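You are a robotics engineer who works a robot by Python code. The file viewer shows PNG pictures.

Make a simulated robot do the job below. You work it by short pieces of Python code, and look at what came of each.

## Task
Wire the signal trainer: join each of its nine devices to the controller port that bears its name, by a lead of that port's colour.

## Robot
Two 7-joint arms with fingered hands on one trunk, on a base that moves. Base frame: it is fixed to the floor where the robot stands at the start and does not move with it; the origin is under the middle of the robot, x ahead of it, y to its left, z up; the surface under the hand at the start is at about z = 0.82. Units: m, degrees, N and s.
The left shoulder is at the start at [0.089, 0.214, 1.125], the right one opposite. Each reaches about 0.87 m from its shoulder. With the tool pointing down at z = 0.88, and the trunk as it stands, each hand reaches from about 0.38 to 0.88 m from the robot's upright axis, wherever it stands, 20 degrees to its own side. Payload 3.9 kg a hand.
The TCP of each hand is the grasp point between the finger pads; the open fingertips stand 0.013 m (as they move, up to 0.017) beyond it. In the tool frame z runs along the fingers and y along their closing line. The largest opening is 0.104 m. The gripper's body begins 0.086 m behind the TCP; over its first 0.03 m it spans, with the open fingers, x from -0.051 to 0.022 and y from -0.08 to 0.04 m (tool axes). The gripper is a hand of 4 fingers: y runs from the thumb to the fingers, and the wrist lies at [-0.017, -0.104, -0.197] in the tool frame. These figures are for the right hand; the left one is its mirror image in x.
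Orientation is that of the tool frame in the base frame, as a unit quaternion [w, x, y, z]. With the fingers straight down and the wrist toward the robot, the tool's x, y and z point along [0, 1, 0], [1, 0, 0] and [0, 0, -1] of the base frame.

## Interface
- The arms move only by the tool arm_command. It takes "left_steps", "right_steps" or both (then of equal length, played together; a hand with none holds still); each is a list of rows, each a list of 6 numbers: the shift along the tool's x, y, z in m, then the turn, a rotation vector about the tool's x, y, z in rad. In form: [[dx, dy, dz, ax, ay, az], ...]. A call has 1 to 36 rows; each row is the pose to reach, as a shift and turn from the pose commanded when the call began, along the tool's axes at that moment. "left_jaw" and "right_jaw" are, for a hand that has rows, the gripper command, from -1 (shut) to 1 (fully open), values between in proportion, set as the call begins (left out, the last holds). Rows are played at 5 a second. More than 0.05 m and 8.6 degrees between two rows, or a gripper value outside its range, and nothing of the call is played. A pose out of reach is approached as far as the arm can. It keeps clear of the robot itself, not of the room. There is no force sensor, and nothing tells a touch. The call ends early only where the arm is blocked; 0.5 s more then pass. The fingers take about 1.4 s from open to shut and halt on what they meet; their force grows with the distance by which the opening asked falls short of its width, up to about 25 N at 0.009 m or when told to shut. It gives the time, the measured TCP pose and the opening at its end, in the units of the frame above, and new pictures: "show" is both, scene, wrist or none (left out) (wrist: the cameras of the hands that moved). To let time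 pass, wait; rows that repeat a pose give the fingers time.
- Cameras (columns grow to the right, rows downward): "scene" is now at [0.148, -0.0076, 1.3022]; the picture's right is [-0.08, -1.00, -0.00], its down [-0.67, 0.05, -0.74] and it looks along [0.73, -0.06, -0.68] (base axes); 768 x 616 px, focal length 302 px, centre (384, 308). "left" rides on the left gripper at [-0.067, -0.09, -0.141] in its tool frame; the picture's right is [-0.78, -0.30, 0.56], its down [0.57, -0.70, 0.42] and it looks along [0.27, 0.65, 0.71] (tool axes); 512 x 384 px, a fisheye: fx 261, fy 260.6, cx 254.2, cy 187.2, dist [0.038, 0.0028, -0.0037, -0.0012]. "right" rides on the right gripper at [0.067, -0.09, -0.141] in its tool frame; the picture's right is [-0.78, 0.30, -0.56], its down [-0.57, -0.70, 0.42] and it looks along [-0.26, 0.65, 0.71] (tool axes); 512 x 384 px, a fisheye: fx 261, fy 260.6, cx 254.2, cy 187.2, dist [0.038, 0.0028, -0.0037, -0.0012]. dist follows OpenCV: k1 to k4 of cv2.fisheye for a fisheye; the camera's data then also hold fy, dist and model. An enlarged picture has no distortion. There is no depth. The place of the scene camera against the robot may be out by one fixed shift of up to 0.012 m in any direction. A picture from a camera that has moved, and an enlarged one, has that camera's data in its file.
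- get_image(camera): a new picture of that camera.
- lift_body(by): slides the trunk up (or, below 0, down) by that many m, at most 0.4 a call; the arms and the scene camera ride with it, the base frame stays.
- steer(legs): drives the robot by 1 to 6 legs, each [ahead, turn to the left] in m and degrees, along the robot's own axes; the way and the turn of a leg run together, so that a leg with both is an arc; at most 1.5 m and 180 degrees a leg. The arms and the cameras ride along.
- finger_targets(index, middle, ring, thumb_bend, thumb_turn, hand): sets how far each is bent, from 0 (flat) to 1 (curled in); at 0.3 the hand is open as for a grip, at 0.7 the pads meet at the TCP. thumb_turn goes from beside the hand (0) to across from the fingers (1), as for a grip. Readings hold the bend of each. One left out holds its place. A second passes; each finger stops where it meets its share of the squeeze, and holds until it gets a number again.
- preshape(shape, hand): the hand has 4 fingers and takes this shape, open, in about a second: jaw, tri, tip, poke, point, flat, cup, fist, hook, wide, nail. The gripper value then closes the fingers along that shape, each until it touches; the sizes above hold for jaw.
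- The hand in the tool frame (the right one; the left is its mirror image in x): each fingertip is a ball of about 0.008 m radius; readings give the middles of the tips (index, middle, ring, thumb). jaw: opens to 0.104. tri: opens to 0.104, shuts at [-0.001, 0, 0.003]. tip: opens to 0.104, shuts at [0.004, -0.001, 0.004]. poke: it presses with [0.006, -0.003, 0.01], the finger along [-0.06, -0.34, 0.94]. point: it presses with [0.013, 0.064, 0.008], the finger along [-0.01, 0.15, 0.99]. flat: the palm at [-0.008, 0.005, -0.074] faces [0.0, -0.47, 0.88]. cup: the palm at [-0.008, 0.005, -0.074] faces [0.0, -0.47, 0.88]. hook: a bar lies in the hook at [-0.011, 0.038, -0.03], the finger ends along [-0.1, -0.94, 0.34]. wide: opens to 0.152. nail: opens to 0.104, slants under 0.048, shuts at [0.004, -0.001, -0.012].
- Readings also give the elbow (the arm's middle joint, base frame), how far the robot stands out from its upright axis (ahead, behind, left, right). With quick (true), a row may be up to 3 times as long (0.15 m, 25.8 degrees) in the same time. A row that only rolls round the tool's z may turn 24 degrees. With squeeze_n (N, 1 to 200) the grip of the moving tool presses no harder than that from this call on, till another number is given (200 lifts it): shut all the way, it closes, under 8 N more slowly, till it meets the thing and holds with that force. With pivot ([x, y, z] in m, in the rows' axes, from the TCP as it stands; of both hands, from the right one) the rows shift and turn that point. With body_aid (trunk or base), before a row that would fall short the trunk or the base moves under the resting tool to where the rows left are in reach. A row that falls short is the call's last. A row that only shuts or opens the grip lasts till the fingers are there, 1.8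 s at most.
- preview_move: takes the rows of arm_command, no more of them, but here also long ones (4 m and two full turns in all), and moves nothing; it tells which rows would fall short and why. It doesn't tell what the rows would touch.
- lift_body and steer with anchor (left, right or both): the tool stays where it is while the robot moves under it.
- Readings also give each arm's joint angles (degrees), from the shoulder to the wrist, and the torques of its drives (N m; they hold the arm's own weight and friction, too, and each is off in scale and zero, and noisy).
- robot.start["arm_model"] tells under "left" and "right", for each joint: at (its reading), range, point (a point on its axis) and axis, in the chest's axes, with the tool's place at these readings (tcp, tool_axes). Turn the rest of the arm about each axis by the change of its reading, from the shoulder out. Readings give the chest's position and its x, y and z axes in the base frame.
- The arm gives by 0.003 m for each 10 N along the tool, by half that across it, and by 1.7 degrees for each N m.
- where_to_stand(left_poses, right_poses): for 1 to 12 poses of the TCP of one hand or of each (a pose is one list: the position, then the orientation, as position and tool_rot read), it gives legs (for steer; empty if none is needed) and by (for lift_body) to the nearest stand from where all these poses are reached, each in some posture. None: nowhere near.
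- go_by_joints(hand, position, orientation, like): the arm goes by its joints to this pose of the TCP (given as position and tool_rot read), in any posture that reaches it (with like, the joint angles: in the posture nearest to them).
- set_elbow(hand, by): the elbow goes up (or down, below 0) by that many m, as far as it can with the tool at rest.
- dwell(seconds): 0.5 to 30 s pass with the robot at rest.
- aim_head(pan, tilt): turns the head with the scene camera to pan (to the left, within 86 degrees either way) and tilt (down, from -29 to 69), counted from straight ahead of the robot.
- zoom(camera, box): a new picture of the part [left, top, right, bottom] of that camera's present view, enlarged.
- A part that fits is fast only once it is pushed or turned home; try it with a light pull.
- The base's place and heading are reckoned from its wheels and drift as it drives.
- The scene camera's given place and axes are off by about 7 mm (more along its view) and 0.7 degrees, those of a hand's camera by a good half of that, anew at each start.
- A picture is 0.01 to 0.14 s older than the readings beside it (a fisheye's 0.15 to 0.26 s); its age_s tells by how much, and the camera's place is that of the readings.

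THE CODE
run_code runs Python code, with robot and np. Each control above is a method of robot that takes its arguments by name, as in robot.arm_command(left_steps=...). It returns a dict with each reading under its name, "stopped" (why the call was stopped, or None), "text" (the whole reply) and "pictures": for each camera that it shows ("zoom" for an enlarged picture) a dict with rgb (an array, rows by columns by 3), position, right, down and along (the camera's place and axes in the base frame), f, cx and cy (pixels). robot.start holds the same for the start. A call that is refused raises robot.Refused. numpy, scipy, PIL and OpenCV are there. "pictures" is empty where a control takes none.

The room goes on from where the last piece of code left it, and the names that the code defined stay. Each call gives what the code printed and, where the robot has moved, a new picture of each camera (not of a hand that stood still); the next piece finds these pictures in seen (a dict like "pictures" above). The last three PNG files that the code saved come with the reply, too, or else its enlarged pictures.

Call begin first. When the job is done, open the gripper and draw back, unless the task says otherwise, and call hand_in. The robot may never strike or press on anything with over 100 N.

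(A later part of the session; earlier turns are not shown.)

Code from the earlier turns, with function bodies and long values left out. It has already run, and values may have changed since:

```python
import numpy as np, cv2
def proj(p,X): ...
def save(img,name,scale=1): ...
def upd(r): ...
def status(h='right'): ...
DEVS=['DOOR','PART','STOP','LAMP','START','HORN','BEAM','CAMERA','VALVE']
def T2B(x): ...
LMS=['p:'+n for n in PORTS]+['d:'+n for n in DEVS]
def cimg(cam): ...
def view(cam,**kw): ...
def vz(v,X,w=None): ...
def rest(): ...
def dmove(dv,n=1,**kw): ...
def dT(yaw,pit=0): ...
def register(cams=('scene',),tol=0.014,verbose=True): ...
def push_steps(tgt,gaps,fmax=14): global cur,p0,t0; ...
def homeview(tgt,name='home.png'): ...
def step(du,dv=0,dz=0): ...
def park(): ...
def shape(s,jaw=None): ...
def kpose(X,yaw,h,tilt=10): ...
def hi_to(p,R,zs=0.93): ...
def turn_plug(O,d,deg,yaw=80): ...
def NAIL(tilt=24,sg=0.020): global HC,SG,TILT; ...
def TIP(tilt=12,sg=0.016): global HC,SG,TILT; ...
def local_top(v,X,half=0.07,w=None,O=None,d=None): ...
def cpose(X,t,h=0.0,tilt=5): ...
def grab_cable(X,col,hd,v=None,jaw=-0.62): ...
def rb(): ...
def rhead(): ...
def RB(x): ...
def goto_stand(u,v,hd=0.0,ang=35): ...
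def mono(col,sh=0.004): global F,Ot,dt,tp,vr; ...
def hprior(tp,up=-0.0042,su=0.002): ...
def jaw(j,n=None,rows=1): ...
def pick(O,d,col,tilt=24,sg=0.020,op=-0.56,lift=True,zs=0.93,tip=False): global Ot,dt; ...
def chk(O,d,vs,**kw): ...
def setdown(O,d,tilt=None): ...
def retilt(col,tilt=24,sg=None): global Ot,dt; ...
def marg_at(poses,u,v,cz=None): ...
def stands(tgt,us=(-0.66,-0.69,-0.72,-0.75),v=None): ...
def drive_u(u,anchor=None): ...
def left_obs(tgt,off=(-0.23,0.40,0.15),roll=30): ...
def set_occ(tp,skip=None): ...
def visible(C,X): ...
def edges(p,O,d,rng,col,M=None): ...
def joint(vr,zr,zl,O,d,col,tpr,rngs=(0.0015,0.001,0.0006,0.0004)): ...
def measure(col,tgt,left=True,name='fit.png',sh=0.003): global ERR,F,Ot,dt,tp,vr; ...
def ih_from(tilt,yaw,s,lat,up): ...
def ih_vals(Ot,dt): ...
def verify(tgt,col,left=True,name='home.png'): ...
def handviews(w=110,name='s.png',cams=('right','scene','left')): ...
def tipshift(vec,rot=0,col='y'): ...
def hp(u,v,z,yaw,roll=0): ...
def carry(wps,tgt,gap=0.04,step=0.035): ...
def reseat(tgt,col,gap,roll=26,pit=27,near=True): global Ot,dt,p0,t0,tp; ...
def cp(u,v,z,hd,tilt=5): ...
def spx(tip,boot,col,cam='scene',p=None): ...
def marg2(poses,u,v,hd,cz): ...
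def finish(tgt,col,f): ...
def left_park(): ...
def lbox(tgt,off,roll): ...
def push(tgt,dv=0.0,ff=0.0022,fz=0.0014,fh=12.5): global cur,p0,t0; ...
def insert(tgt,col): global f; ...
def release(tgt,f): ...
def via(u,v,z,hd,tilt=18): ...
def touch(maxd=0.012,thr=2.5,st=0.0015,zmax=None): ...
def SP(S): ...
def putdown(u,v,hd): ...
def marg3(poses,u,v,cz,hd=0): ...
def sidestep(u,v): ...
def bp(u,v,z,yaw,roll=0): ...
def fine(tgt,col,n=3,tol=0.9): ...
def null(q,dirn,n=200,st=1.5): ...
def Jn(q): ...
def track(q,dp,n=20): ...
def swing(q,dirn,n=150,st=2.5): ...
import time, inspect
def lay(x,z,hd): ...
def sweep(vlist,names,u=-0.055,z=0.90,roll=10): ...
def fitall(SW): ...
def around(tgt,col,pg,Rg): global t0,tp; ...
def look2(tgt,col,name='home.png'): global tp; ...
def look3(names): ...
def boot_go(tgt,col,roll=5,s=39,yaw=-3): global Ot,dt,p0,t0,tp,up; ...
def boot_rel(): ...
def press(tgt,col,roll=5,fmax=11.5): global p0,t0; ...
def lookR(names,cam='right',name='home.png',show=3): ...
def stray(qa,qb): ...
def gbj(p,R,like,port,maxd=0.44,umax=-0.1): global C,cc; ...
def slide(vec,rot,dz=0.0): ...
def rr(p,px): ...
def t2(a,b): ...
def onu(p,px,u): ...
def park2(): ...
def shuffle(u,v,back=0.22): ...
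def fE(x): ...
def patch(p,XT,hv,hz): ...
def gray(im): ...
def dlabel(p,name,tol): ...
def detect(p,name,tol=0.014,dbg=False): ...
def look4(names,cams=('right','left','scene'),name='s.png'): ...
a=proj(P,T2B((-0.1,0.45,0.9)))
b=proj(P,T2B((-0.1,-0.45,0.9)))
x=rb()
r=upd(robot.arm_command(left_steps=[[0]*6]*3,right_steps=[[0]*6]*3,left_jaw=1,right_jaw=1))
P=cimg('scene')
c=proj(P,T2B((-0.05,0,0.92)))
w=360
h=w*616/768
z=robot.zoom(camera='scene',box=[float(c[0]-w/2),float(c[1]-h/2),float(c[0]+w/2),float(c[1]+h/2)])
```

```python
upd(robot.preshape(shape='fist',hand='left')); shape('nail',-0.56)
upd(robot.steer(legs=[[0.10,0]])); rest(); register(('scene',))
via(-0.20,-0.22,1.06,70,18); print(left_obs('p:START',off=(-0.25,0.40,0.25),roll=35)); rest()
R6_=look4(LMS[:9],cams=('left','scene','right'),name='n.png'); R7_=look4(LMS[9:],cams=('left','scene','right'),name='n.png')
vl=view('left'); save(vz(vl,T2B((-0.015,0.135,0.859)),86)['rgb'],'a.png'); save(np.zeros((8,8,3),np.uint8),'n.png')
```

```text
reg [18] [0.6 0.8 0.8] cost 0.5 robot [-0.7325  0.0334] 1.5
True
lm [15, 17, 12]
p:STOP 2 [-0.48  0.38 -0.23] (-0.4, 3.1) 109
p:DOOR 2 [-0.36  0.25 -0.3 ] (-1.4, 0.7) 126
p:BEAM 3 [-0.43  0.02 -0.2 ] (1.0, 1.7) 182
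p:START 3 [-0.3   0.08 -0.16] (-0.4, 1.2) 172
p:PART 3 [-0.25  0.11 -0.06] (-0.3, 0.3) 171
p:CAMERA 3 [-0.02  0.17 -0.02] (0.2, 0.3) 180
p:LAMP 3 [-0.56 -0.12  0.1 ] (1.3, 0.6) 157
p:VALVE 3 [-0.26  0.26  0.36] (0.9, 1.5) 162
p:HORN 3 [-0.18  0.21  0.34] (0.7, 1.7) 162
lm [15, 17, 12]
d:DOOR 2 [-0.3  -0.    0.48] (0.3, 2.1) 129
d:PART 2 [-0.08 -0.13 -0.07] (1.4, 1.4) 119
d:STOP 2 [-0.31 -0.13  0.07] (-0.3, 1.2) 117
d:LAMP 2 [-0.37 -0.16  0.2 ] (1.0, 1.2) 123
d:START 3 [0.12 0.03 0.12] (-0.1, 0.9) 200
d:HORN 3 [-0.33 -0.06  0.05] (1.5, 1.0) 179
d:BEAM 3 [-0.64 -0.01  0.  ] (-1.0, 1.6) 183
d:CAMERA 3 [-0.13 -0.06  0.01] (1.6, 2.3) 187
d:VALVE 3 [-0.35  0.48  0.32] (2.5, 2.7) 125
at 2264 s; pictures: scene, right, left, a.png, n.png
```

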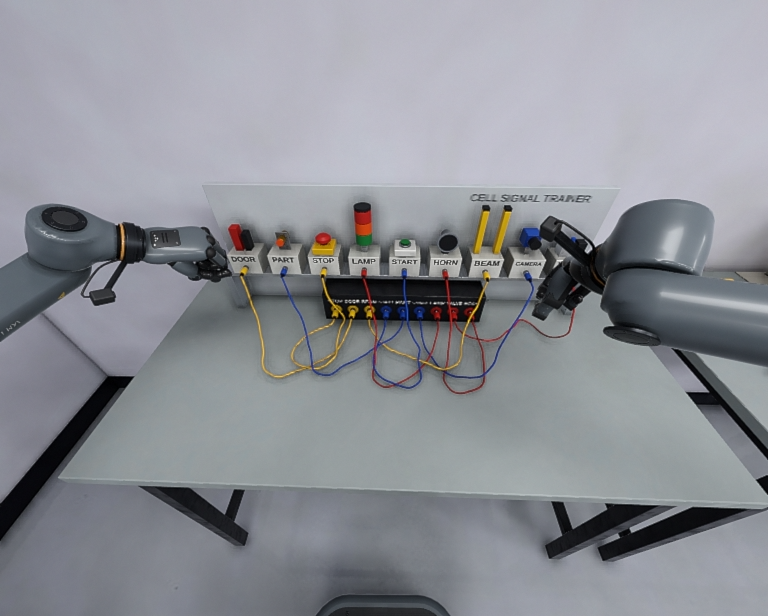

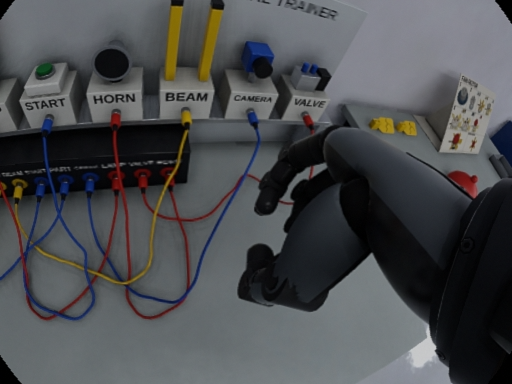

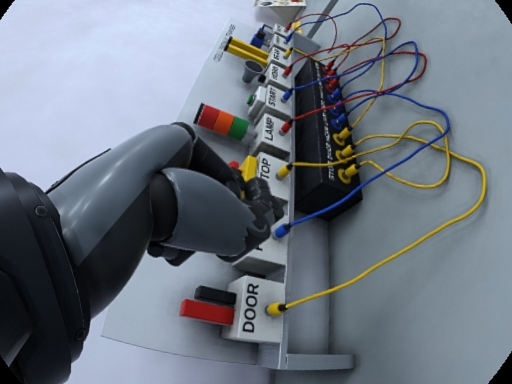

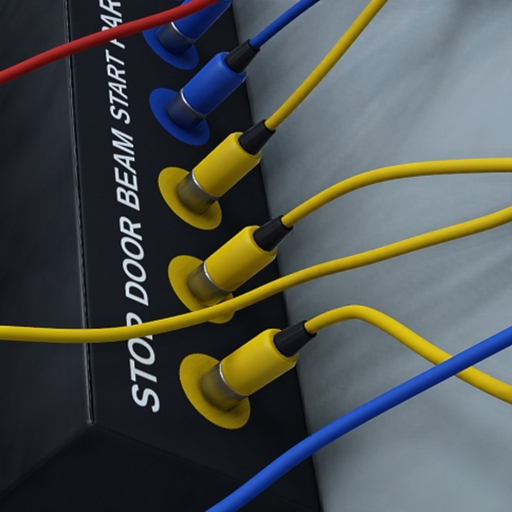

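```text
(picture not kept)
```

```python
left_park(); x=rb(); via(x[0]+0.46,x[1]-0.50,1.12,90,12); rest()
upd(robot.steer(legs=[[-0.10,0]])); rest()
for h in ('left','right'): upd(robot.preshape(shape='jaw',hand=h))
r=upd(robot.arm_command(left_steps=[[0]*6]*3,right_steps=[[0]*6]*3,left_jaw=1,right_jaw=1)); rest(); print(r['left_width'],r['right_width'],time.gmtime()[3:5])
```

```text
0.1038 0.1008 (6, 3)
at 2275 s; pictures: scene, right, left
```

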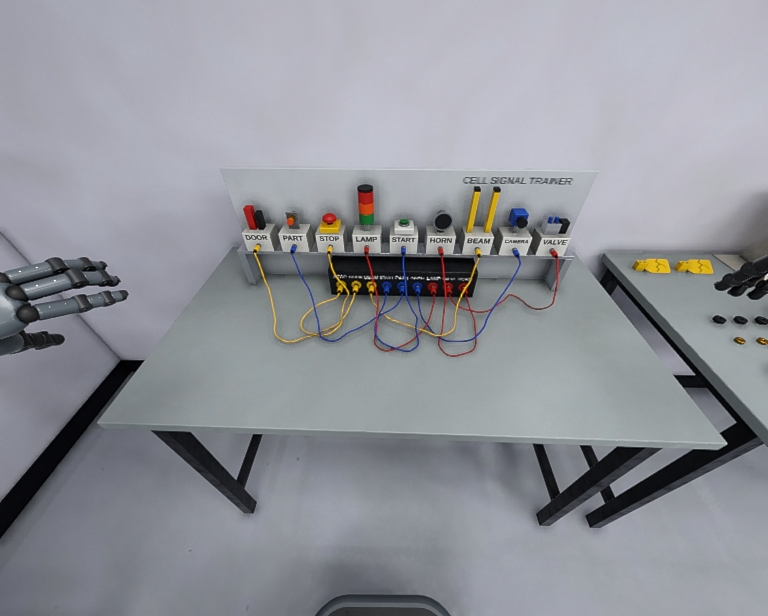

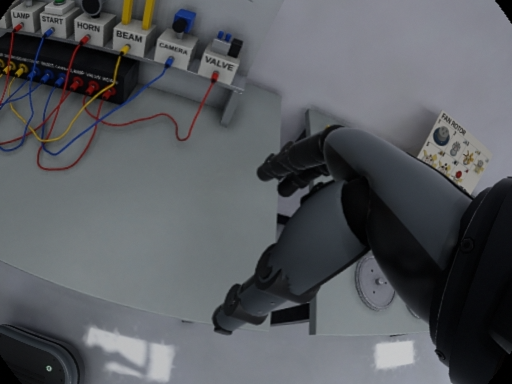

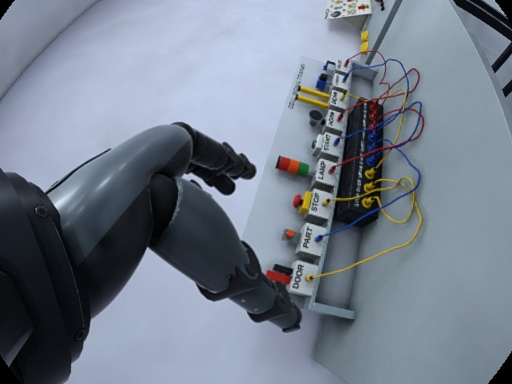

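Request:
hand_in()

```text
Handed in.
```

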